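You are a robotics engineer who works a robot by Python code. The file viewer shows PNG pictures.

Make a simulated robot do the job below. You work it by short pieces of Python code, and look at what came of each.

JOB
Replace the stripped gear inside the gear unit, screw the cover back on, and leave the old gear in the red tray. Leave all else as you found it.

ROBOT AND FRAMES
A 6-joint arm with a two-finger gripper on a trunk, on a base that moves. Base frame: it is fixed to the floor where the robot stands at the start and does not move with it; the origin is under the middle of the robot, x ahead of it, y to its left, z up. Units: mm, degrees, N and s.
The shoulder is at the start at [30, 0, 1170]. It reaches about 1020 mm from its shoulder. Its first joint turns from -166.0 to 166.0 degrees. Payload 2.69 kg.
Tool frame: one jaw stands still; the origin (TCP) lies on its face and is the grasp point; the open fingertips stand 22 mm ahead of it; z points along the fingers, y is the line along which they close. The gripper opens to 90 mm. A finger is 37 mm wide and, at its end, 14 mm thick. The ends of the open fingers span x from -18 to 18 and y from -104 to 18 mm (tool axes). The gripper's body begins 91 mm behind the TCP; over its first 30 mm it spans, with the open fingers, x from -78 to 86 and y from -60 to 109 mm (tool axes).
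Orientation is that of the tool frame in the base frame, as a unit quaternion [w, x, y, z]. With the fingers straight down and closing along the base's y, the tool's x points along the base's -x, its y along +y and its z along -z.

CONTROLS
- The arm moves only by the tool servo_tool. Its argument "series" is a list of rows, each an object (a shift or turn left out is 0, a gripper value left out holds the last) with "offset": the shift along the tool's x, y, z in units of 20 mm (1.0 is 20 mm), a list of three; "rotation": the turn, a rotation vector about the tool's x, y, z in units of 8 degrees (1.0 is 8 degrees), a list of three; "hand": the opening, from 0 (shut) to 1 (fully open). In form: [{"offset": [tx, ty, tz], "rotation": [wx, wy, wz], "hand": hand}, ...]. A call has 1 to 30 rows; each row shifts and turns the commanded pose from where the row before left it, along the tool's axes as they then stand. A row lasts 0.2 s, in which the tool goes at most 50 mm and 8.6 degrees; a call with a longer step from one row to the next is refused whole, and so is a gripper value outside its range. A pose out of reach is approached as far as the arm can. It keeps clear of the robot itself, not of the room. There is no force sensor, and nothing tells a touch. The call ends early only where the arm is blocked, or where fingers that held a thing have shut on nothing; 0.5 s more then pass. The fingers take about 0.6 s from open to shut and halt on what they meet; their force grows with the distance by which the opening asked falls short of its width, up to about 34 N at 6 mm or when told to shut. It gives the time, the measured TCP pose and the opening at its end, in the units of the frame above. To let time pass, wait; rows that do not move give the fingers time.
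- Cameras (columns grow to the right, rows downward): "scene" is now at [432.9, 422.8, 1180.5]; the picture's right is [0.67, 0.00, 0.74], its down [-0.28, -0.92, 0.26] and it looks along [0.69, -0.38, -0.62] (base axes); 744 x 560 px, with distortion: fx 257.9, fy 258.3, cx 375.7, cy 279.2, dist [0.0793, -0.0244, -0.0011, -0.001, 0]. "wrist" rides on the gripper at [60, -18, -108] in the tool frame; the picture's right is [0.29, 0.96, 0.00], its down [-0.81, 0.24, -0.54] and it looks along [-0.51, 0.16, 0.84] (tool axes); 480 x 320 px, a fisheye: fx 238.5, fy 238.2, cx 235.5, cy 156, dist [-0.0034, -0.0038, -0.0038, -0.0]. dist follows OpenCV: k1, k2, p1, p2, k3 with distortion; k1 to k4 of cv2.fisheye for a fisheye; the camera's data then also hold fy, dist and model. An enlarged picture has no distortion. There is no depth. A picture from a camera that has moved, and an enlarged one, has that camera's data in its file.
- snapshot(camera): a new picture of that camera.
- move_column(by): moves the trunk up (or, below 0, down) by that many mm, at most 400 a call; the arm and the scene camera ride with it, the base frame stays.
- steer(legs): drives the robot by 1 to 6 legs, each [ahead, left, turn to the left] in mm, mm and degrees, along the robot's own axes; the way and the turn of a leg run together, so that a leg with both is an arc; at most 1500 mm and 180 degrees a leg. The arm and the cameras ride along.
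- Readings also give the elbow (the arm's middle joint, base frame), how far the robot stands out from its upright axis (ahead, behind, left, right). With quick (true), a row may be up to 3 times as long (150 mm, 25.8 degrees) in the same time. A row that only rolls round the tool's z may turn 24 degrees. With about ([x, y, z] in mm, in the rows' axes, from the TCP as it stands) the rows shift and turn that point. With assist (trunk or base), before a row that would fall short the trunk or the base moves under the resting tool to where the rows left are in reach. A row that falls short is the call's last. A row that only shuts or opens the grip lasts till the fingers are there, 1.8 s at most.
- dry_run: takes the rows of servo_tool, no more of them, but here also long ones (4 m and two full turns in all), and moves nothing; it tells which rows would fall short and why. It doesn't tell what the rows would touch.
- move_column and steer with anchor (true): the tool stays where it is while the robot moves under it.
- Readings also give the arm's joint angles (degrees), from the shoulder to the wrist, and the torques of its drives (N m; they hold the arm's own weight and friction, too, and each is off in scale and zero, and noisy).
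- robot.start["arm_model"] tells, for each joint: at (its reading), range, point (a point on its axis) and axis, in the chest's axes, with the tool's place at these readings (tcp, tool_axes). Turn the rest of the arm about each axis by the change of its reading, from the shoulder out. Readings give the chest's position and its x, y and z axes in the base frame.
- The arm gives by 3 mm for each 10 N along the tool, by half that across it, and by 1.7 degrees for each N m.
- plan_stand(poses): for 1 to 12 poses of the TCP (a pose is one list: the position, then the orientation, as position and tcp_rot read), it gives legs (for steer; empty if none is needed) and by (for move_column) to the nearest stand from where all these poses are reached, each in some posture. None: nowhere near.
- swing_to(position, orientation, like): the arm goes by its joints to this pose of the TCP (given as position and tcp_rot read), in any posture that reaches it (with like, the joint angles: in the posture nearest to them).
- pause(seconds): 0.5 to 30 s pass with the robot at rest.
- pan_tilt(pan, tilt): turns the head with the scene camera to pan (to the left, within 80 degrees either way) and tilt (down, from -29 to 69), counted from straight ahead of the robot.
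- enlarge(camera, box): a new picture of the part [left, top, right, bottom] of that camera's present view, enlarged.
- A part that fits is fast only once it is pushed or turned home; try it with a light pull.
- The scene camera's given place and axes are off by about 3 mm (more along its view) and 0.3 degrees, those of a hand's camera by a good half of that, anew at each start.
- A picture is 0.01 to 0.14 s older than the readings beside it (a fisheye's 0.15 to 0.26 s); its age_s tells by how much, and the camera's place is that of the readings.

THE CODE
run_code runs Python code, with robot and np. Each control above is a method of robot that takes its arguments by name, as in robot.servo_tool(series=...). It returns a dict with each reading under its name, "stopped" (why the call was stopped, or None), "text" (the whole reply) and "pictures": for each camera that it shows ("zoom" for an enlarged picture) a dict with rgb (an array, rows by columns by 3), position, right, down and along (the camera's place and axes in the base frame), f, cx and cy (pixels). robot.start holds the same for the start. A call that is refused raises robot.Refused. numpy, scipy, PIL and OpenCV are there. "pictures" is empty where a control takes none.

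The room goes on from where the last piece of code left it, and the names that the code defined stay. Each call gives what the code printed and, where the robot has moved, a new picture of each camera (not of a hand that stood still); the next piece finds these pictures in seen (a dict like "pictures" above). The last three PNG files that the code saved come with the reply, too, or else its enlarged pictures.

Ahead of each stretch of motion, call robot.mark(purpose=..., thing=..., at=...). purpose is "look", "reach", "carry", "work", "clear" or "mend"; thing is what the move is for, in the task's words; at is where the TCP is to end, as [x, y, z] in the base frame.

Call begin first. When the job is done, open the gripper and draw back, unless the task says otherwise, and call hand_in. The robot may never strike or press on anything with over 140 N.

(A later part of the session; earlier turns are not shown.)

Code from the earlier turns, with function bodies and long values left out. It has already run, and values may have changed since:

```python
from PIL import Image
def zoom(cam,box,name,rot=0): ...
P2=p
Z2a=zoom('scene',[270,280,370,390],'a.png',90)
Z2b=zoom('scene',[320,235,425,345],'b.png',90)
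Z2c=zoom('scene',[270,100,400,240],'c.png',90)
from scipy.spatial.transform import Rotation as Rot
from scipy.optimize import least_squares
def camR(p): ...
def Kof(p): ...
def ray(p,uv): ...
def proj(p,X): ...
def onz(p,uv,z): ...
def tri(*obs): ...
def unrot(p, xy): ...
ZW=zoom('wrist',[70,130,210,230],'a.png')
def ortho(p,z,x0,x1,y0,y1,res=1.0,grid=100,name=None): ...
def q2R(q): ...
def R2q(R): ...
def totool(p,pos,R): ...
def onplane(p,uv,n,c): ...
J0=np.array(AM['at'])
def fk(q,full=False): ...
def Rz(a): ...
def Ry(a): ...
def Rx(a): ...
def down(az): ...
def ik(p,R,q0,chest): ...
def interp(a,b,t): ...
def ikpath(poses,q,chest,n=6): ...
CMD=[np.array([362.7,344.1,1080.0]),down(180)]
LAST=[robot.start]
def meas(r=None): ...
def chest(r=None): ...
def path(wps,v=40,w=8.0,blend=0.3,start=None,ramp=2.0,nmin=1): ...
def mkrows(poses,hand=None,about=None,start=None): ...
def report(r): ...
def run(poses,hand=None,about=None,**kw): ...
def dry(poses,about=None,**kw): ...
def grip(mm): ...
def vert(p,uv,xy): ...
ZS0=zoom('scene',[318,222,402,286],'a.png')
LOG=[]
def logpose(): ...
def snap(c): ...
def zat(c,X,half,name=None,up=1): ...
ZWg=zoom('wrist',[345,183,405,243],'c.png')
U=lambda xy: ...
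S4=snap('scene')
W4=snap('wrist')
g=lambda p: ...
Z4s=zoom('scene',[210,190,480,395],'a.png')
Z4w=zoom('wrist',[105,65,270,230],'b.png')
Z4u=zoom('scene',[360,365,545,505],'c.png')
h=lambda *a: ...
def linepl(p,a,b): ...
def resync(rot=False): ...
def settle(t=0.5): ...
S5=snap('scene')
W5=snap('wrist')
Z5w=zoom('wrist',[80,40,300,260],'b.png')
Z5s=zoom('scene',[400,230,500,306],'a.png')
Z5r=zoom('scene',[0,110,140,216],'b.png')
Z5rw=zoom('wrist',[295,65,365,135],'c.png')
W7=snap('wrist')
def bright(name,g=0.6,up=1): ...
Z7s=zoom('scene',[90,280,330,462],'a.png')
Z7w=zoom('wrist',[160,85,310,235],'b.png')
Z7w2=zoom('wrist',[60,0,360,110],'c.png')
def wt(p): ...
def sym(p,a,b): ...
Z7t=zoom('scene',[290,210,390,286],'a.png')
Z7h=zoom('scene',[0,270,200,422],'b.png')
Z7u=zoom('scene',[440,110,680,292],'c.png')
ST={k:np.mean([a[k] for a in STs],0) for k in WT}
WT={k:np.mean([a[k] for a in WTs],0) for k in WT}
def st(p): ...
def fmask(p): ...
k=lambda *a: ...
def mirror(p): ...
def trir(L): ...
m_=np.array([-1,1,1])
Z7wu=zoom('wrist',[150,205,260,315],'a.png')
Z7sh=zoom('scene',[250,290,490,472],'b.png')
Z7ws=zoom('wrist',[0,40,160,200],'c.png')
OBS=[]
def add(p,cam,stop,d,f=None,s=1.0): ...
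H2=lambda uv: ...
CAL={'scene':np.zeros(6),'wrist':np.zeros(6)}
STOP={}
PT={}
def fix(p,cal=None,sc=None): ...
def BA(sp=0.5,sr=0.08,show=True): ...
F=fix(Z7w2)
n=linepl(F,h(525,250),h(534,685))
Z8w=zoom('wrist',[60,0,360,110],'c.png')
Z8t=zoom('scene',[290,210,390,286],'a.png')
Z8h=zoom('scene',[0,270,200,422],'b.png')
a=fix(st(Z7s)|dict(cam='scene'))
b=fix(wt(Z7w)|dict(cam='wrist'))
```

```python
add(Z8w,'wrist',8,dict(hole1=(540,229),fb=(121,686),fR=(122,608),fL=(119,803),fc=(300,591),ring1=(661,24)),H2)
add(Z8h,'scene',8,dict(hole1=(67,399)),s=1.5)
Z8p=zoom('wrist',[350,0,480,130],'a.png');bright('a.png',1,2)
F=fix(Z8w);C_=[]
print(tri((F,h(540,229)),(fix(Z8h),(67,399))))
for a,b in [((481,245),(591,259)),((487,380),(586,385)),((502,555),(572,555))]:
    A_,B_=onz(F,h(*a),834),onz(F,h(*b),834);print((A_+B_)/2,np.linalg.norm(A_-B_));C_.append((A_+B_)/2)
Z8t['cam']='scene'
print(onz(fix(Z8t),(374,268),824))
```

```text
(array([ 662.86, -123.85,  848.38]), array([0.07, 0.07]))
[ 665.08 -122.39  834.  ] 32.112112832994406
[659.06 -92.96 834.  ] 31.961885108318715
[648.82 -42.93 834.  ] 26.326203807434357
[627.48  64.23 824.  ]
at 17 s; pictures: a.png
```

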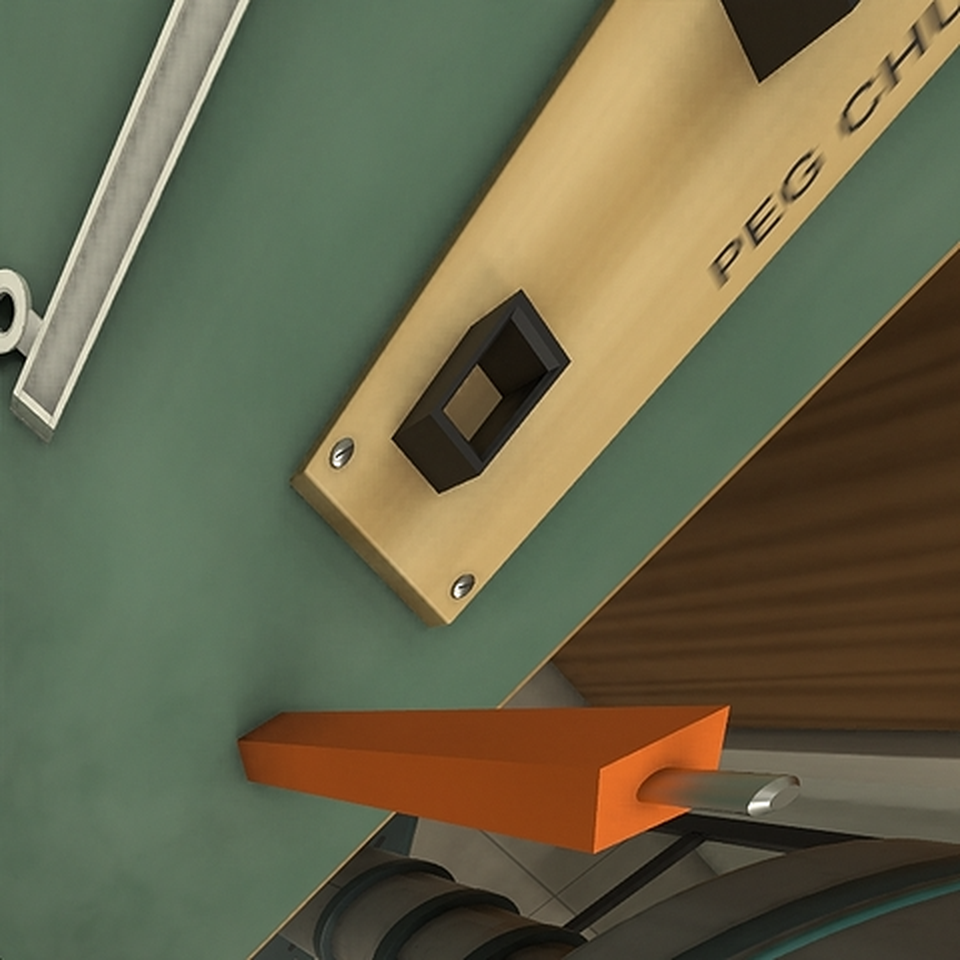

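```python
add(Z8p,'wrist',8,dict(bs1=(342,454),bs2=(463,586),pin=(781,796)),H2)
add(Z2a,'scene',0,dict(pin=(296,279)),lambda uv:unrot(Z2a,uv),1.5)
BA(show=False);print(PT['pin'],PT['rail'],PT['baseFR'],PT['cFR'],onz(fix(Z8p),H2([(238,741),(246,778),(283,713)]),819.5))
ZT=819.5
def boxpts(lo,hi,st=8):
    ax=[np.linspace(a,b,max(2,int((b-a)/st)+1)) for a,b in zip(lo,hi)]
    P=np.stack(np.meshgrid(*ax,indexing='ij'),-1).reshape(-1,3)
    return P[(np.isclose(P,lo)|np.isclose(P,hi)).any(1)]
def handpts(gap):
    return np.r_[boxpts([-18,0,-33],[18,18,22]),boxpts([-18,0,-91],[18,30,-33]),boxpts([-18,-gap-16,-25],[18,-gap,16]),boxpts([-20,min(-70,-gap-20),-91],[20,-35,-25]),
                 boxpts([-78,-60,-150],[86,109,-91]),boxpts([-60,40,-200],[35,125,-65]),boxpts([-55,-55,-290],[55,55,-150])]
OB={'tall':([PT['pin'][0],PT['pin'][1],(ZT+PT['pin'][2])/2],np.eye(3),[12,12,(PT['pin'][2]-ZT)/2]),
    'short':([826,-166,846],np.eye(3),[13,13,28]),'mid':([697,-450,872],np.eye(3),[13,13,54]),
    'unit':([608.5,257,857],Rz(-14.45),[28,74,38])}
sb=np.array([733,-14,820.]);su=np.array([0.203,0.979,0]);top=onplane(P2,(513,262),su,su@sb);sv=top-sb;L_=np.linalg.norm(sv);sv/=L_;print(top)
OB['sheet']=(sb+su*215+sv*L_/2,np.array([np.cross(su,sv),su,sv]).T,[3,215,L_/2])
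def clear(poses,gap,extra=None,skip=()):
    P=handpts(gap)
    if extra is not None: P=np.r_[P,extra]
    out={}
    for i,(p,R) in enumerate(poses):
        W=P@R.T+p
        for n,(c,Rb,hs) in OB.items():
            if n in skip: continue
            q=np.abs((W-c)@Rb)-hs;d=(np.linalg.norm(np.maximum(q,0),axis=1)+np.minimum(q.max(1),0)).min()
            if n not in out or d<out[n][0]: out[n]=(round(float(d)),i)
        on=W[:,0]>453+0.25*W[:,1]
        if on.any():
            d=W[on,2].min()-ZT
            if 'table' not in out or d<out['table'][0]: out['table']=(round(float(d),1),i)
    print('clear',out)
Rg=down(281.4)@Rx(-7);print('y axis',Rg[:,1])
c=np.array([658.6,-90.5,834.3])
pg=c-Rg@[0,-19,7.6];print(pg,pg+Rg@[0,0,24.3])
pp=path([(pg-Rg[:,2]*50,Rg),(pg-Rg[:,2]*32,Rg)],v=30)
clear(pp+[(pg,Rg)],42)
```

```text
cost 56.047586367440076 n 96 {'scene': array([-1.21, -0.14,  5.44, -0.14, -0.05, -0.33]), 'wrist': array([-2.73, -2.14,  5.56, -0.12,  0.26, -0.17])} [0.91 0.72 1.05 0.09 0.1  0.09 0.66 1.03 1.15 0.09 0.12 0.1 ]
[(0, 'wrist', 'cNL', 3.5), (5, 'wrist', 'hL', 3.5)]
[501.91 -99.71 963.94] [ 696.37 -174.94  820.93] [615.95 179.77 819.04] [615.56 181.53 883.73] [[ 513.68  -98.54  819.5 ]
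 [ 502.35  -87.29  819.5 ]
 [ 501.78 -111.85  819.5 ]]
[ 882.56  -45.01 1085.96]
y axis [-0.97 -0.2   0.12]
[641.02 -94.04 844.16] [638.12 -94.63 820.04]
clear {'tall': (8, 6), 'short': (101, 6), 'mid': (259, 6), 'unit': (182, 0), 'sheet': (58, 6), 'table': (1.7, 6)}
at 17 s; pictures: none, as the robot has not moved
```

```python
robot.mark(purpose="mend",thing="screwdriver",at=list(pg))
NS=[8]
def look():
    NS[0]+=1;logpose();out=[]
    for c in('scene','wrist'):
        p=snap(c);p.update(cam=c,stop=NS[0],tcp=meas(),cmd=tuple(CMD));out.append(p)
    PICS[NS[0]]=out;print('stop',NS[0]);return out
PICS={}
def Z(c,box,name=None,g=1,up=None):
    p=robot.enlarge(camera=c,box=[float(b) for b in box])['pictures']['zoom'];p.update(cam=c,stop=NS[0],tcp=meas(),cmd=tuple(CMD))
    if name: Image.fromarray(p['rgb']).save(name);bright(name,g,up or (2 if c=='wrist' else 1))
    return p
def ZA(c,X,half,name=None,g=1,up=None):
    p=fix(PICS[NS[0]][c=='wrist']);u,v=proj(p,X);H,W=p['rgb'].shape[:2];hx=half*(744/564 if c=='scene' else 1)
    u=np.clip(u,hx,W-hx);v=np.clip(v,half,H-half)
    return Z(c,[u-hx,v-half,u+hx,v+half],name,g,up)
run(pp,hand=42/90);settle()
S,W=look()
Zw=Z('wrist',[80,0,340,260],'b.png',0.7)
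```

```text
t 18.5 stopped None pos [644.6 -94.6 875.6] dpos [-0.24 -1.33 -0.32] drot [-0.13 -0.   -0.17] gap 42.6
  q [7.8, 56.6, 0.0, 80.4, -3.1, 49.5, -107.0] tau [0.59, -28.72, -0.51, -9.34, 0.04, 0.22, -0.37] chest [3.2, -0.3, 1169.9]
t 19.0 stopped None pos [644.5 -94.3 875.3] dpos [-0.34 -1.03 -0.62] drot [-0.13 -0.   -0.17] gap 42.6
  q [7.8, 56.6, 0.0, 80.4, -3.1, 49.4, -106.9] tau [1.74, -29.24, -0.39, -9.99, 0.15, 0.24, -0.36] chest [3.2, -0.3, 1169.8]
stop 9
at 19 s; pictures: scene, wrist, b.png
```

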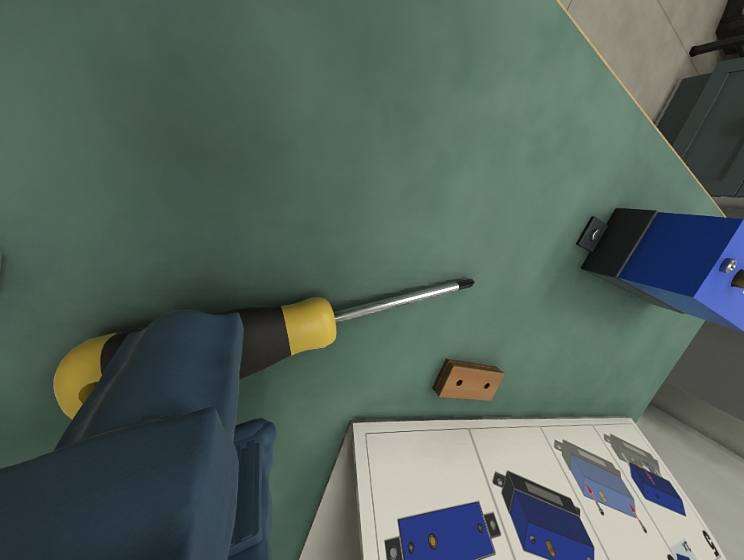

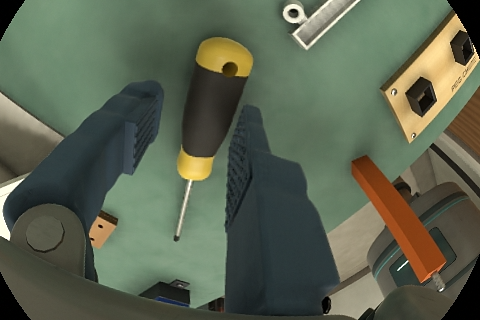

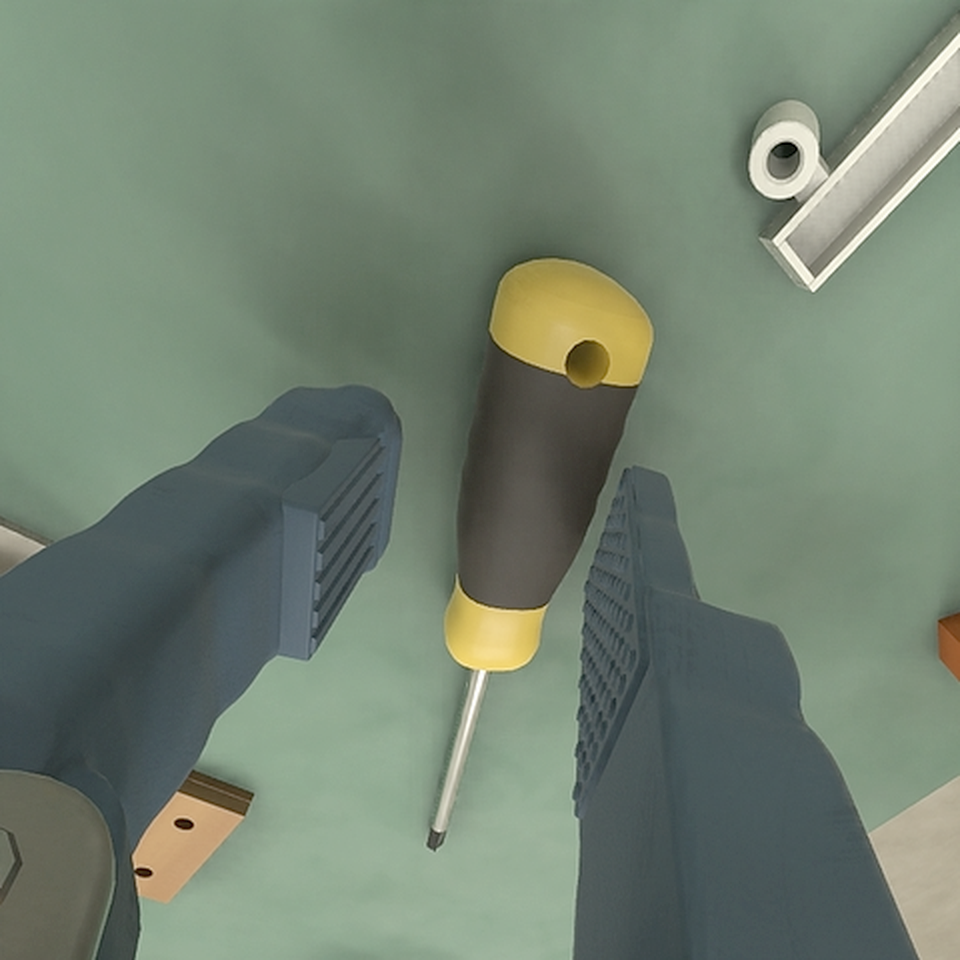

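```python
add(Zw,'wrist',9,dict(hole1=(587,363),tip1=(432,852),ring1=(782,159),hR=(184,824),hL=(144,872)),H2)
add(S,'scene',9,dict(tip1=(474,282),hR=(459,383),hL=(486.5,385.5),fc=(366,433),fb=(433,540)),s=0.7)
add(W,'wrist',9,dict(bs1=(394.5,92.5),bs2=(413,135)),s=0.7)
add(Z8t,'scene',8,dict(tip1=(374,268)),s=2)
BA(show=False);print(PT['hole1'],PT['tip1'],PT['rail'],PT['hR'])
pos,R=meas();F=fix(Zw)
for a,b in [((490,335),(643,380)),((466,470),(606,490))]:
    print(onplane(totool(F,pos,R),H2([a,b]),[0,0,1],39.5))
run(path([(pg+[0,0,-1.0],Rg)],v=10))
r=grip(0);settle()
GRASP1=meas()
S,W=look()
Zw=Z('wrist',[80,0,340,260],'b.png',0.7)
```

```text
cost 61.4349619765935 n 109 {'scene': array([-1.6 , -0.32,  5.51, -0.13, -0.02, -0.33]), 'wrist': array([-2.46, -2.35,  5.91, -0.13,  0.23, -0.18])} [0.87 0.67 1.   0.09 0.1  0.09 0.6  1.   1.09 0.09 0.11 0.1 ]
[(0, 'wrist', 'cNL', 3.5), (4, 'wrist', 'tip0', 2.1), (5, 'wrist', 'hL', 3.6)]
[ 662.27 -123.55  848.36] [627.39  63.93 823.3 ] [ 696.48 -175.08  820.73] [709.54  70.84 827.76]
[[ 28.6  -35.28  39.5 ]
 [ 29.39  -1.74  39.5 ]]
[[ -2.06 -34.69  39.5 ]
 [  2.81  -1.89  39.5 ]]
t 20.4 stopped None pos [641.7 -95.2 843. ] dpos [ 0.68 -1.16 -0.16] drot [-0.04 -0.07 -0.17] gap 42.6
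  q [8.0, 59.3, 0.0, 80.4, -3.2, 46.6, -107.0] tau [2.24, -28.08, -0.59, -8.3, 0.08, 0.08, -0.45] chest [2.8, -0.2, 1169.9]
t 21.6 stopped None pos [642.1 -95.  842.9] dpos [ 1.08 -0.96 -0.26] drot [ 0.1   0.26 -0.02] gap 31.9
  q [8.1, 59.6, 0.0, 79.9, -3.0, 47.2, -107.3] tau [2.25, -29.48, -0.56, -9.0, -0.16, 0.03, -0.38] chest [3.1, -0.2, 1169.9]
t 22.1 stopped None pos [642.1 -95.  842.9] dpos [ 1.08 -0.96 -0.26] drot [ 0.1   0.26 -0.02] gap 31.9
  q [8.1, 59.6, 0.0, 79.9, -3.0, 47.2, -107.3] tau [1.97, -29.35, -0.69, -9.29, -0.16, 0.06, -0.33] chest [3.1, -0.1, 1169.9]
stop 10
at 22 s; pictures: scene, wrist, b.png
```

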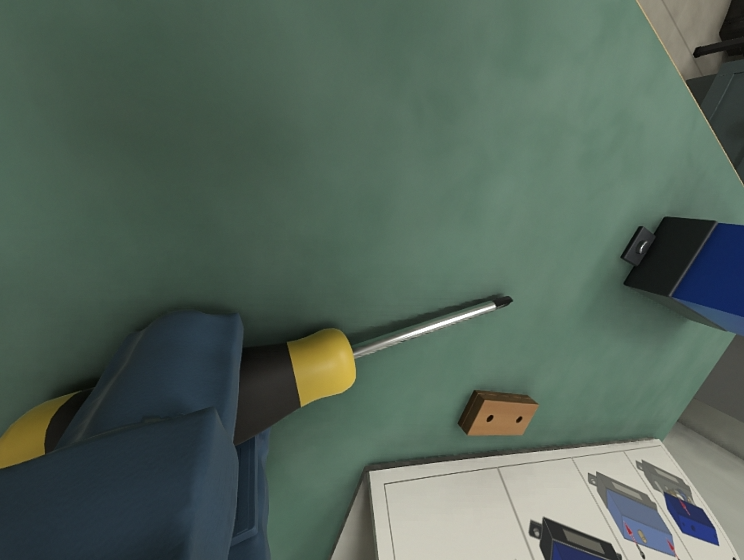

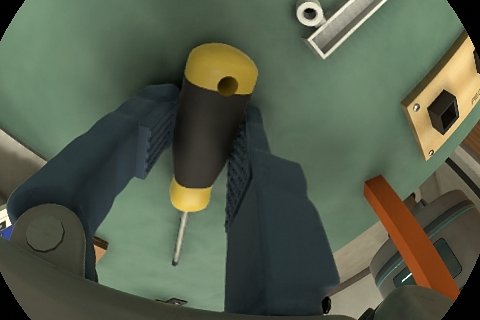

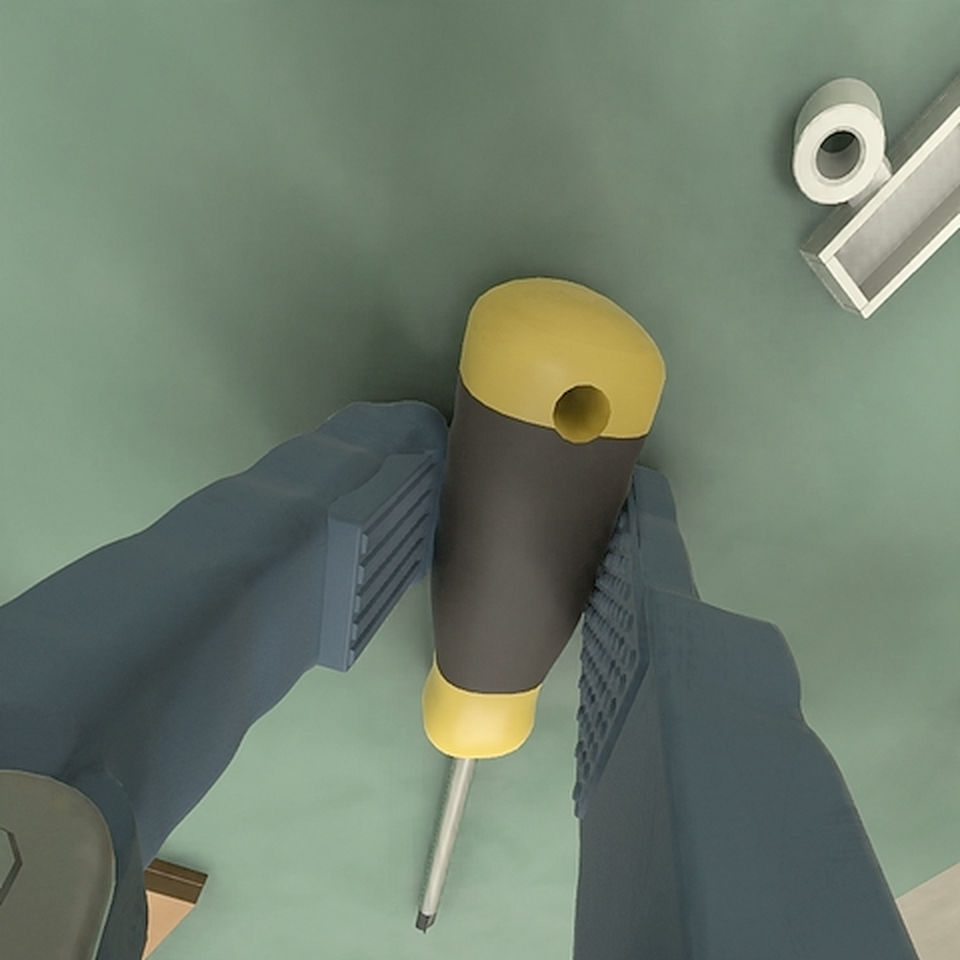

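```python
Zg1=Zw
Rp=down(189)@Rx(-7);tp=np.array([494,74,843.2])
robot.mark(purpose="carry",thing="screwdriver, to the bench edge for an in-line grip",at=list(tp))
sdp=np.r_[boxpts([-60,-34,-10],[46,0,20]),boxpts([-160,-22,12],[-60,-16,22])]
pp=path([(CMD[0]+[0,4,20],Rg),([610,-25,863],down(255)@Rx(-7)),(tp+[0,0,20],Rp),(tp+[0,0,8],Rp)],v=[15,35,35,15])
clear(pp,32,sdp);print(len(pp))
run(pp[:8])
S,W=look();Zw=Z('wrist',[80,0,340,260],'b.png',0.7)
```

```text
clear {'tall': (2, 4), 'short': (103, 0), 'mid': (260, 0), 'unit': (44, 15), 'sheet': (59, 0), 'table': (4.7, 0)}
16
t 24.2 stopped None pos [577.6   1.3 863.8] dpos [-1.54 -0.04  0.75] drot [-0.1   0.29  0.07] gap 31.9
  q [1.4, 50.4, 0.0, 97.4, 5.8, 38.6, -63.6] tau [1.55, -27.45, -0.85, -8.41, 0.33, 0.13, -0.54] chest [3.0, 0.2, 1169.8]
stop 11
at 24 s; pictures: scene, wrist, b.png
```

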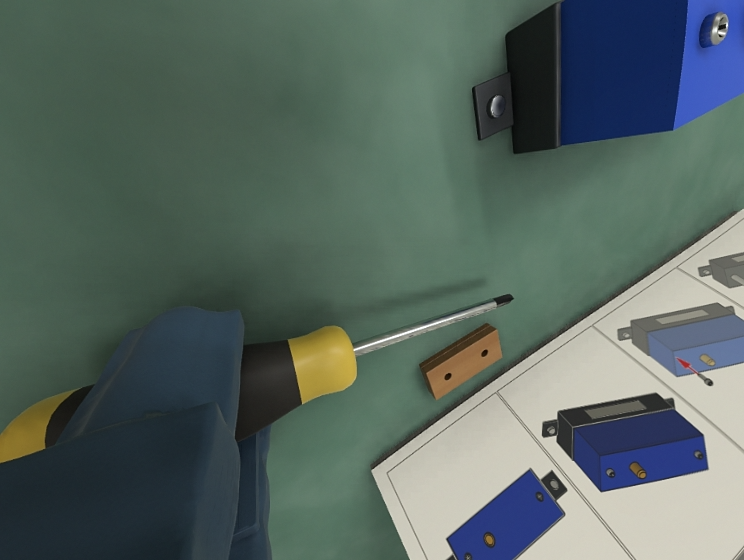

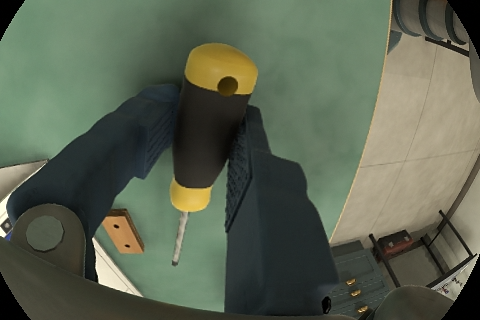

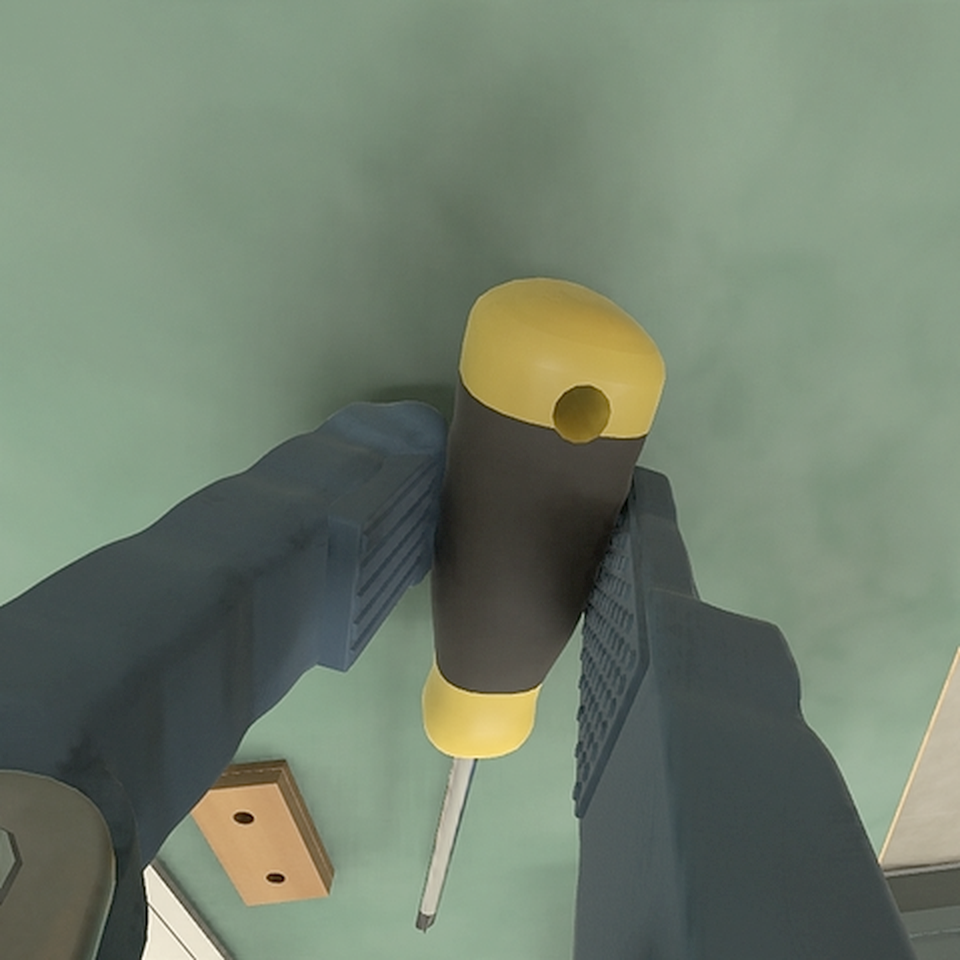

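```python
print(LAST[0]['head pan, tilt'])
run(path([(tp+[0,0,20],Rp),(tp+[0,0,8],Rp)],v=[35,15]));settle()
S,W=look()
```

```text
[-22.1, 28.1]
t 27.0 stopped None pos [492.6  71.8 850.2] dpos [-1.4 -2.2 -1. ] drot [ 0.01  0.14 -0.03] gap 31.9
  q [-5.3, 44.5, 0.0, 117.4, 21.0, 19.9, -23.6] tau [1.5, -22.54, -0.83, -6.22, 0.24, 0.02, -0.37] chest [3.8, 0.4, 1169.8]
t 27.5 stopped None pos [492.6  71.8 850.3] dpos [-1.4 -2.2 -0.9] drot [ 0.01  0.14 -0.03] gap 31.9
  q [-5.3, 44.4, 0.0, 117.4, 20.9, 19.9, -23.6] tau [1.21, -23.24, -0.34, -6.74, 0.15, 0.07, -0.39] chest [3.8, 0.4, 1169.8]
stop 12
at 28 s; pictures: scene, wrist
```

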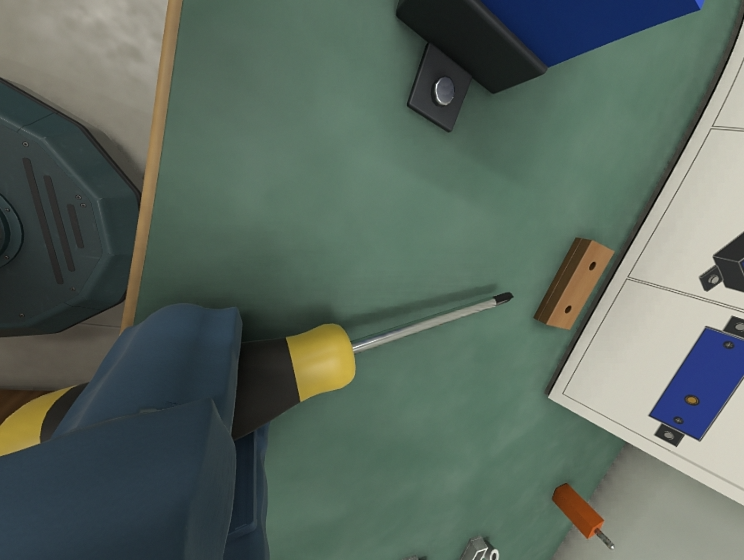

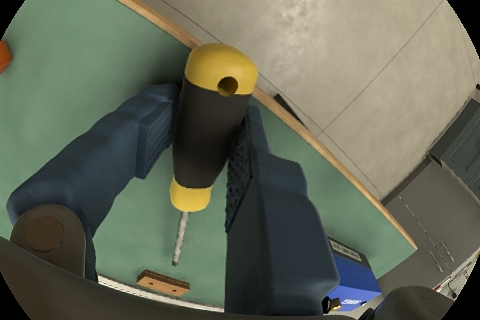

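```python
E=np.r_[onz(fix(S),[(183,0),(160,170),(133,325)],ZT),onz(fix(W),[(117,0),(185,45),(260,103),(340,175)],ZT)];print(E)
ec=np.polyfit(E[:,1],E[:,0],1);print(ec)
run(path([(tp+[0,0,0.5],Rp)],v=6))
robot.mark(purpose="clear",thing="screwdriver",at=list(tp))
grip(42);settle()
S,W=look();Zw=Z('wrist',[80,0,340,260],'b.png',0.7)
Zs=Z('scene',[260,210,540,422],'a.png')
def inl(az,tilt=3): return down(az+180)@Ry(-(90-tilt))
pp=path([(CMD[0]+[0,0,30],Rp),([500,78,900],down(189.5)),([486,76,920],inl(9.5))],v=30)
print(len(pp));dry(pp);clear(pp,50)
```

```text
[[499.57 178.13 819.5 ]
 [488.31 133.28 819.5 ]
 [474.15  79.44 819.5 ]
 [447.04 -17.61 819.5 ]
 [458.83  27.98 819.5 ]
 [473.22  81.91 819.5 ]
 [498.6  174.82 819.5 ]]
[  0.27 451.75]
t 28.3 stopped None pos [492.6  70.9 842.5] dpos [-1.4 -3.1 -1.2] drot [ 0.01  0.03 -0.03] gap 31.9
  q [-5.3, 45.4, 0.0, 117.1, 21.6, 19.1, -24.3] tau [1.1, -22.46, 0.06, -6.43, 0.17, -0.22, -0.44] chest [3.6, 0.4, 1169.9]
t 29.5 stopped None pos [492.9  72.4 842.7] dpos [-1.1 -1.6 -1. ] drot [-0.22  0.12  0.09] gap 42.0
  q [-5.5, 45.3, 0.0, 117.2, 20.9, 19.0, -23.3] tau [0.93, -21.34, -0.84, -5.66, 0.09, 0.05, -0.38] chest [3.4, 0.4, 1169.9]
t 30.0 stopped None pos [492.9  72.4 842.7] dpos [-1.1 -1.6 -1. ] drot [-0.44 -0.01 -0.03] gap 42.0
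  q [-5.5, 45.3, 0.0, 117.2, 20.8, 19.0, -23.3] tau [0.87, -21.18, -1.39, -6.16, 0.19, 0.06, -0.4] chest [3.4, 0.4, 1169.9]
stop 13
15
would fall short: row 11, 12, 13, 14 (row 11: joint 3 at its end (1 is at the shoulder); short by 3.0 mm and 7.0 degrees; the last pose is in reach with the trunk moved by 300.0 mm; with assist the robot looks for a place from which the rows are in reach)
clear {'tall': (79, 0), 'short': (293, 0), 'mid': (462, 0), 'unit': (47, 0), 'sheet': (189, 0), 'table': (11.6, 0)}
at 30 s; pictures: scene, wrist, b.png, a.png
```

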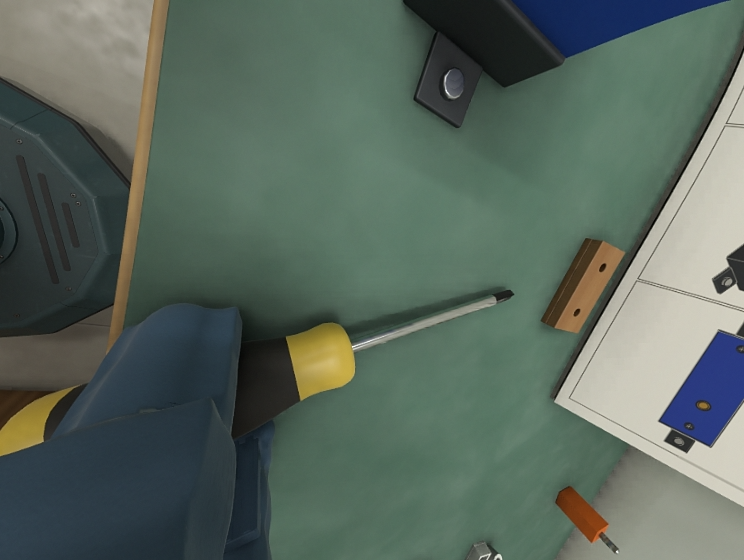

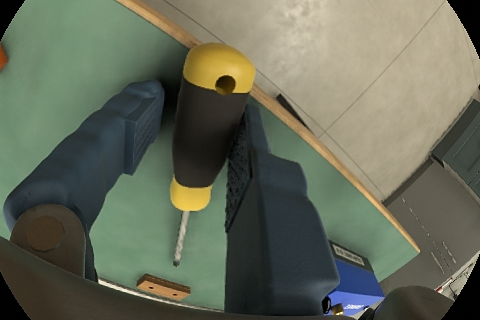

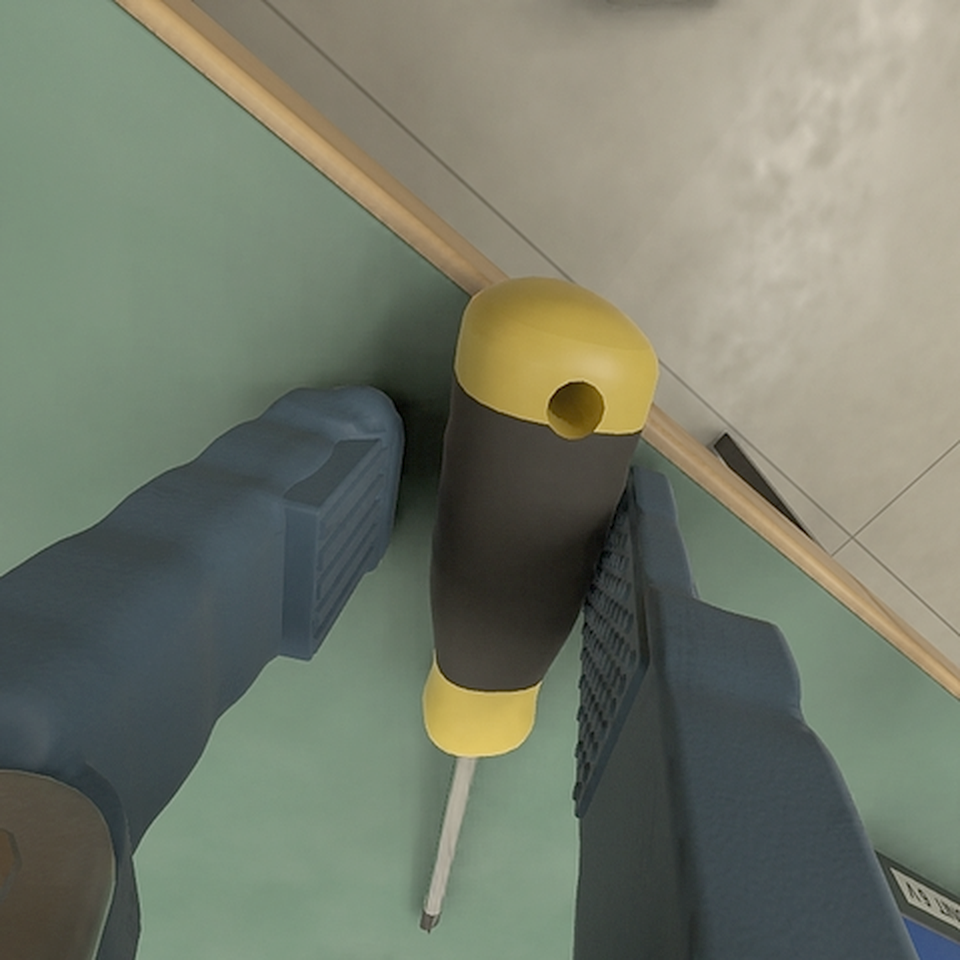

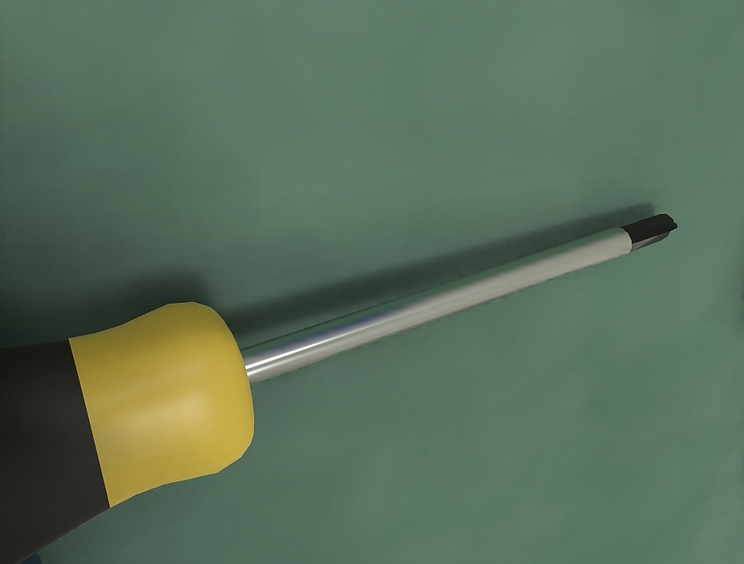

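```python
pos,R=meas();F=fix(Zw);Fs=fix(Zs)
tip2,e=tri((F,h(429,933)),(Fs,(677,225)));print(tip2,e)
blk,e=tri((F,h(431,913)),(Fs,(624,241)));print(blk,e)
C_=[]
for a,b in [((455,370),(645,428)),((437,510),(612,540)),((424,705),(535,722))]:
    A_,B_=onz(F,h(*a),834),onz(F,h(*b),834);print((A_+B_)/2,np.linalg.norm(A_-B_));C_.append((A_+B_)/2)
nk,e=tri((F,h(486,668)),(Fs,(89,423)));print('neck',nk,e)
d=tip2-nk;print(np.degrees(np.arctan2(d[1],d[0])),np.degrees(np.arcsin(d[2]/np.linalg.norm(d))))
ch=chest()
for dz in (0,-20,-40,-60,-80):
    c2=(ch[0]+[0,0,dz],ch[1])
    print(dz,ik([484,73,839],inl(9.5),[-8,70,0,120,0,-100,0],c2)[0],ik([484,73,880],inl(9.5),[-8,70,0,120,0,-100,0],c2)[0])
q=np.array(LAST[0]['joint angles'])
for p_,R_ in pp:
    q,_=ik(p_,R_,q,ch);print(p_,q)
```

```text
[657.47  84.65 820.2 ] [0.58 0.58]
[642.87  81.29 820.81] [1.43 1.43]
[467.87  48.22 834.  ] 34.07268738051304
[491.95  53.13 834.  ] 34.05969940596017
[541.53  61.77 834.  ] 26.08916698702259
neck [529.28  60.11 829.44] [2.24 2.24]
10.836212998055656 -4.048991656543166
0 [  -9.05   83.23    0.    132.38   -0.55 -122.65   -0.41] [  -9.06   77.2     0.    137.87   -0.53 -122.1    -0.39]
-20 [  -9.05   80.34    0.    135.11   -0.54 -122.48   -0.4 ] [  -9.07   74.09    0.    140.39   -0.51 -121.52   -0.38]
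-40 [  -9.06   77.35    0.    137.74   -0.53 -122.12   -0.39] [  -9.08   70.85    0.    142.81   -0.5  -120.7    -0.37]
-60 [  -9.07   74.25    0.    140.27   -0.51 -121.55   -0.38] [  -9.08   67.46    0.    145.11   -0.49 -119.61   -0.35]
-80 [  -9.08   71.01    0.    142.69   -0.5  -120.74   -0.37] [  -9.09   63.91    0.    147.3    -0.47 -118.24   -0.33]
[494.    74.   854.98] [ -5.71  44.3    0.   116.86  20.23  20.36 -22.38]
[495.48  74.99 880.12] [ -6.68  40.99   0.   117.3   13.69  22.46 -15.14]
[499.67  77.95 900.46] [ -9.62  37.98   0.   118.42  -0.23  21.54   0.32]
[498.46  77.78 902.19] [ -9.63  35.92   0.   124.17  -0.57  10.33   0.67]
[497.25  77.61 903.92] [ -9.64  34.71   0.   129.55   5.01  -1.37  -4.91]
[496.04  77.43 905.65] [ -9.66  34.51   0.   134.48   0.59 -13.62  -0.47]
[494.83  77.26 907.38] [ -9.67  35.47   0.   138.85   0.36 -26.46  -0.23]
[493.62  77.09 909.11] [ -9.69  37.7    0.   142.51   0.28 -39.87  -0.13]
[492.41  76.92 910.84] [ -9.7   41.24   0.   145.32   0.25 -53.75  -0.08]
[491.2   76.74 912.57] [ -9.72  45.95   0.   147.14   0.24 -67.8   -0.04]
[489.99  76.57 914.3 ] [ -9.73  51.53   0.   147.86   0.24 -81.61  -0.01]
[488.78  76.4  916.02] [ -9.74  57.53   0.   147.44   0.25 -94.71   0.02]
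[487.57  76.22 917.75] [  -9.75   63.49    0.    145.93    0.26 -106.68    0.04]
[486.48  76.07 919.31] [  -9.75   68.54    0.    143.73    0.28 -116.3     0.06]
[486.  76. 920.] [  -9.75   70.64    0.    142.54    0.29 -120.21    0.07]
at 30 s; pictures: none, as the robot has not moved
```

```python
for dx,dy,dz in [(-45,-15,0),(-55,-20,0),(-65,-22,0),(-45,-15,-60),(-55,-20,-60)]:
    c2=(ch[0]+[dx,dy,dz],ch[1])
    print(dx,dy,dz,ik([480,72,839],inl(10.8,4),[-8,70,0,120,0,-100,0],c2)[0],ik([480,72,880],inl(10.8,4),[-8,70,0,120,0,-100,0],c2)[0])
    print('    ',*[ik(p_,down(180),J0,c2)[0] for p_ in ([640,322,1100],[735,104,1050],[702,-125,843])])
```

```text
-45 -15 0 [  -9.48   79.61    0.    128.49   -1.45 -114.13   -0.77] [  -9.49   73.45    0.    133.66   -1.42 -113.15   -0.74]
     [-27.39  56.6    0.    42.88  -0.09  80.51  27.4 ] [-9.15 64.27  0.   35.18 -0.08 80.51  9.16] [ 8.63 70.81  0.   54.6  -0.08 54.53 -8.58]
-55 -20 0 [ -10.16   79.      0.    127.28   -0.69 -112.32   -0.4 ] [ -10.18   72.84    0.    132.4    -0.67 -111.28   -0.38]
     [-27.38  59.95   0.    36.28  -0.09  83.76  27.38] [-9.4  68.91  0.   25.76 -0.08 85.29  9.41] [ 8.12 72.53  0.   50.8  -0.08 56.6  -8.08]
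-65 -22 0 [ -10.2    78.48    0.    126.11   -0.64 -110.62   -0.36] [ -10.22   72.32    0.    131.17   -0.62 -109.52   -0.34]
     [-27.16  63.83   0.    28.52  -0.09  87.64  27.16] [-9.43 75.81  0.   11.59 -0.08 92.18  9.42] [ 7.86 74.55  0.   46.4  -0.08 58.99 -7.82]
-45 -15 -60 [  -9.5    70.47    0.    135.91   -1.41 -112.4    -0.72] [  -9.51   63.69    0.    140.37   -1.37 -110.09   -0.65]
     [-27.4   57.04   0.    32.88  -0.09  90.07  27.39] [-9.16 64.95  0.   24.66 -0.08 90.35  9.16] [ 8.62 65.18  0.   56.52 -0.08 58.24 -8.58]
-55 -20 -60 [ -10.18   69.87    0.    134.61   -0.66 -110.51   -0.37] [ -10.19   63.13    0.    139.     -0.64 -108.16   -0.33]
     [-27.38  62.86   0.    21.26  -0.09  95.87  27.37] [-9.41 71.37  0.   11.59 -0.08 96.51  9.4 ] [ 8.12 66.89  0.   52.87 -0.08 60.18 -8.08]
at 30 s; pictures: none, as the robot has not moved
```

```python
F=fix(Z2b);U2=lambda xy:unrot(Z2b,xy)
print('tray rim',onz(F,U2([(322,215),(397,245),(440,322),(355,296)]),838))
print('tray base',onz(F,U2([(306,235),(335,310),(420,345)]),ZT))
print('mid',onz(F,U2([(416,368),(419,385),(438,392)]),ZT),'short',onz(F,U2([(47,207),(60,225),(80,227)]),ZT))
ZWg.update(cam='wrist',stop=3);print('gear',onz(fix(ZWg),(226,247),838))
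ch0=(np.array([3.4,0.4,1169.9]),ch[1])
for dx,dy,dz in [(30,-120,0),(40,-150,0),(55,-150,0),(70,-170,0),(90,-190,0),(110,-210,0)]:
    c2=(ch0[0]+[dx,dy,dz],ch[1])
    print(dx,dy,dz,ik([480,72,839],inl(10.8,4),[-40,70,0,120,-30,-100,0],c2)[0],ik([480,72,880],inl(10.8,4),[-40,70,0,120,-30,-100,0],c2)[0])
    print('    ',[round(ik(p_,down(180),J0,c2)[0][3]) for p_ in ([636,326,1100],[735,108,1050],[770,-435,855])])
```

```text
tray rim [[ 835.03 -421.49  838.  ]
 [ 813.61 -503.55  838.  ]
 [ 735.65 -480.32  838.  ]
 [ 755.63 -385.91  838.  ]]
tray base [[ 832.4  -419.56  819.5 ]
 [ 759.2  -386.63  819.5 ]
 [ 729.25 -469.24  819.5 ]]
mid [[ 707.85 -439.67  819.5 ]
 [ 692.79 -427.03  819.5 ]
 [ 686.22 -446.14  819.5 ]] short [[ 826.45 -155.79  819.5 ]
 [ 812.7  -157.38  819.5 ]
 [ 812.96 -173.59  819.5 ]]
gear [ 543.98 -339.18  838.  ]
30 -120 0 [ -38.62   81.39    0.    131.29   30.83 -114.72   16.01] [ -38.64   75.27    0.    136.62   30.66 -114.04   15.58]
     [47, 58, 25]
40 -150 0 [ -45.42   80.52    0.    129.96   37.35 -110.9    17.87] [ -45.44   74.37    0.    135.22   37.16 -110.19   17.31]
     [41, 57, 41]
55 -150 0 [ -47.97   81.23    0.    131.03   40.36 -111.46   20.18] [ -47.98   75.1     0.    136.35   40.17 -110.84   19.63]
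     [47, 62, 48]
70 -170 0 [ -53.68   80.82    0.    130.4    45.76 -108.64   21.76] [ -53.69   74.68    0.    135.68   45.57 -108.04   21.12]
     [46, 64, 57]
90 -190 0 [ -60.04   80.43    0.    129.78   51.66 -105.54   23.21] [ -60.06   74.28    0.    135.03   51.48 -104.98   22.48]
     [46, 67, 66]
110 -210 0 [ -66.05   79.89    0.    128.82   57.01 -102.27   23.73] [ -66.06   73.73    0.    134.02   56.85 -101.74   22.91]
     [46, 70, 74]
at 30 s; pictures: none, as the robot has not moved
```

```python
ortho(P2,0,-400,900,-1000,500,1.5,name='a.png')
ortho(W4,0,-400,900,-1000,500,1.5,name='b.png')
```

```text
at 30 s; pictures: a.png, b.png
```

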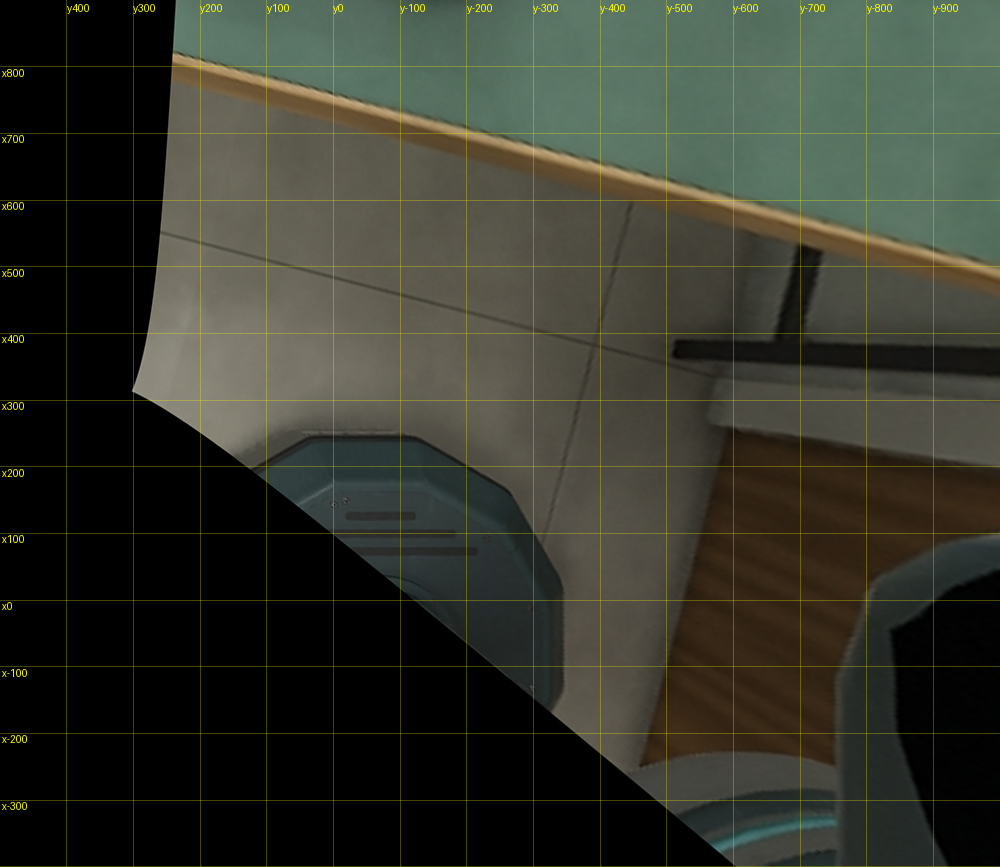

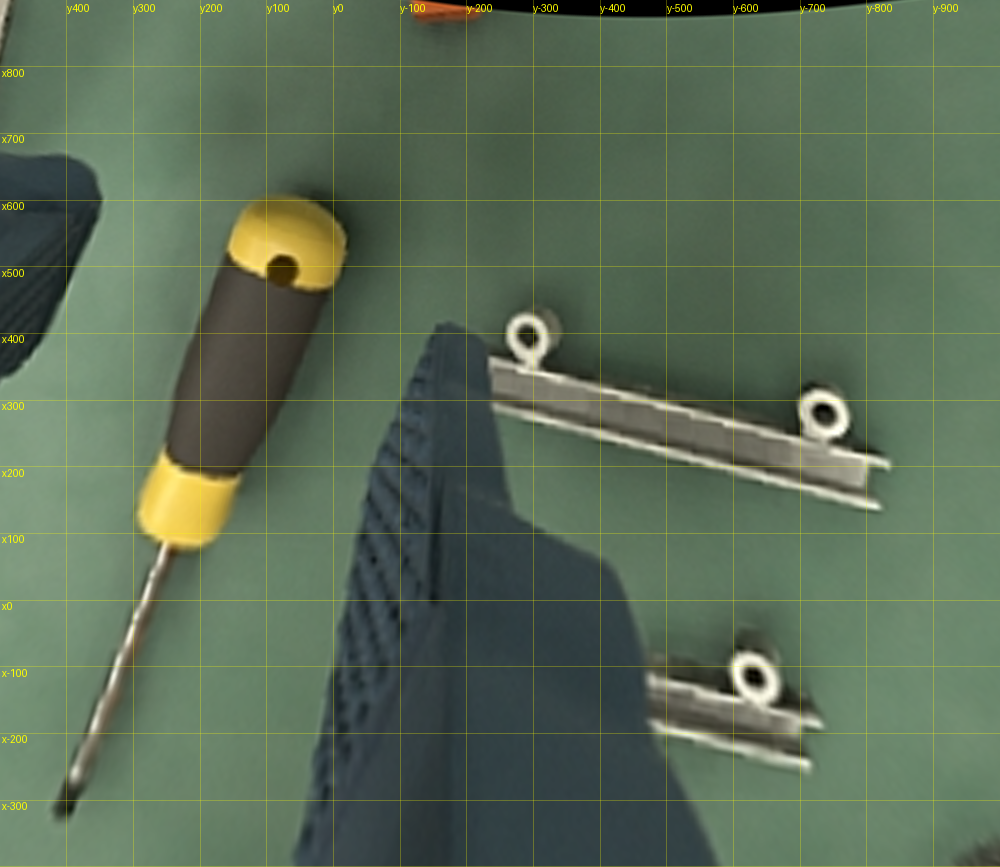

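```python
robot.mark(purpose="reach",thing="screwdriver, in line with its handle",at=[480,72,839])
run(path([(CMD[0]+Rp@[0,2,-30],Rp),([512,84,900],down(211))],v=25))
r=robot.steer(legs=[[65,-165,0]],anchor=True);report(r);print(r['text'])
```

```text
t 31.7 stopped None pos [512.   82.8 899.5] dpos [ 0.  -1.2 -0.5] drot [ 0.08  0.14 -0.04] gap 42.4
  q [-9.7, 39.1, 0.0, 115.0, 0.1, 25.9, -21.4] tau [1.42, -23.35, -0.55, -7.83, 0.07, 0.1, -0.34] chest [3.7, 0.7, 1169.8]
t 35.9 stopped None pos [509.7  83.  901.3] dpos [-2.3 -1.   1.3] drot [0.11 0.03 0.21] gap 42.2
  q [-30.8, 38.9, 0.0, 115.6, 0.1, 25.4, -0.2] tau [1.86, -22.61, -0.93, -7.81, 0.21, -0.09, -0.43] chest [68.4, -165.5, 1169.9]
time_s: 35.9
position: [509.7, 83.0, 901.3]
tcp_rot: [0.0, -0.269, 0.963, 0.001]
finger_gap: 42.2
joint angles: [-30.8, 38.9, 0.0, 115.6, 0.1, 25.4, -0.2]
joint torques: [1.86, -22.61, -0.93, -7.81, 0.21, -0.09, -0.43]
elbow: [338.8, -19.4, 1465.4]
trunk travel left (down, up): [-239.0, 301.0]
robot x, y, heading: [64.9, -166.2, 0.4]
stands out: [509.0, 270.0, 368.0, 270.0]
chest position: [68.4, -165.5, 1169.9]
chest axes: [[1.0, 0.0047, -0.0026], [-0.0047, 1.0, -0.0014], [0.0026, 0.0014, 1.0]]
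head pan, tilt: [-22.1, 28.1]
at 36 s; pictures: scene, wrist
```

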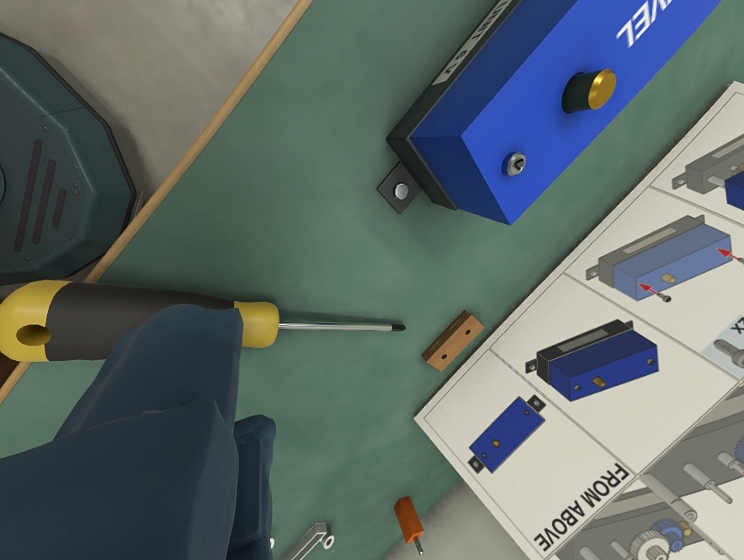

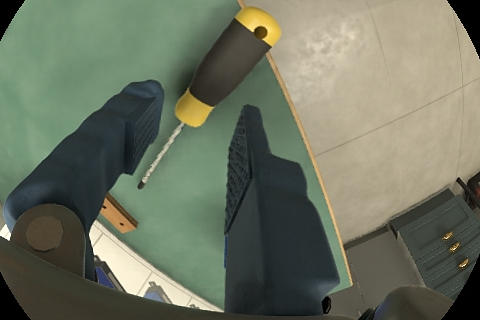

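```python
settle();resync(True)
S,W=look()
for l in LOG[1:]:
    a=totool(l[2]['scene'],*l[0]);b=totool(l[2]['wrist'],*l[0])
    rel=camR(b).T@(a['position']-b['position'])
    print(a['position'],np.degrees(Rot.from_matrix(camR(a)@camR(ST).T).as_rotvec()),'|',b['position'],np.degrees(Rot.from_matrix(camR(b)@camR(WT).T).as_rotvec()),rel,proj(a,[-16.2,10.2,21.5]))
Zf=Z('scene',[90,280,330,462],'a.png',0.5,1.5)
Zu=Z('scene',[370,40,640,245],'b.png')
Zw=Z('wrist',[90,0,330,240],'c.png',0.8)
```

```text
t 36.4 stopped None pos [510.   82.6 901.2] dpos [-2.  -1.4  1.2] drot [0.11 0.03 0.21] gap 42.2
  q [-30.8, 38.9, 0.0, 115.6, 0.2, 25.4, -0.4] tau [1.44, -22.31, -0.95, -7.57, 0.08, 0.03, -0.36] chest [68.6, -165.4, 1169.9]
stop 14
[-33.7   68.27 -78.92] [-0.11  0.02  0.11] | [  60.73  -17.88 -110.59] [-0.12 -0.    0.1 ] [55.36 80.11 88.66] [238.96 306.83]
[-33.19  69.51 -77.31] [ 0.07 -0.07  0.01] | [  60.3   -16.81 -108.33] [ 0.02 -0.09  0.02] [55.73 79.83 87.62] [240.06 310.55]
[-34.59  70.65 -77.57] [ 0.17  0.02 -0.07] | [  58.23  -16.86 -109.39] [ 0.23  0.02 -0.04] [57.03 79.54 87.79] [236.86 312.76]
[-33.23  70.04 -77.14] [-0.13  0.03 -0.06] | [  60.66  -17.6  -109.04] [-0.07  0.04 -0.08] [56.61 80.15 88.8 ] [240.76 312.81]
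[-33.93  70.19 -77.75] [ 0.06  0.07 -0.06] | [  60.07  -16.97 -109.89] [ 0.05 -0.02 -0.05] [56.24 80.02 88.89] [238.91 311.66]
[-34.19  69.66 -77.64] [ 0.03  0.01 -0.07] | [  60.02  -17.91 -108.57] [ 0.08 -0.12 -0.09] [56.52 80.86 88.14] [237.47 311.1 ]
[-33.74  70.5  -78.35] [ 0.09 -0.04 -0.03] | [  60.41  -15.72 -109.61] [ 0.01 -0.17  0.04] [55.49 80.07 88.24] [239.28 311.39]
[-35.12  68.79 -78.65] [-0.11  0.03 -0.04] | [  59.63  -18.79 -109.47] [-0.06  0.06  0.02] [56.51 81.38 88.22] [234.7  309.07]
[-34.36  70.03 -78.2 ] [ 0.05  0.15 -0.09] | [  61.3   -17.41 -110.11] [ 0.07  0.12 -0.01] [56.1  81.73 89.39] [237.95 310.9 ]
[-34.44  69.28 -79.44] [-0.04  0.05  0.  ] | [  60.47  -19.59 -111.3 ] [-0.03  0.04  0.01] [57.68 81.26 89.39] [237.26 308.3 ]
[-35.72  69.26 -76.85] [ 0.07  0.14 -0.03] | [  59.69  -18.31 -109.27] [0.02 0.07 0.08] [56.46 81.09 89.78] [233.35 311.83]
at 36 s; pictures: scene, wrist, a.png, b.png, c.png
```

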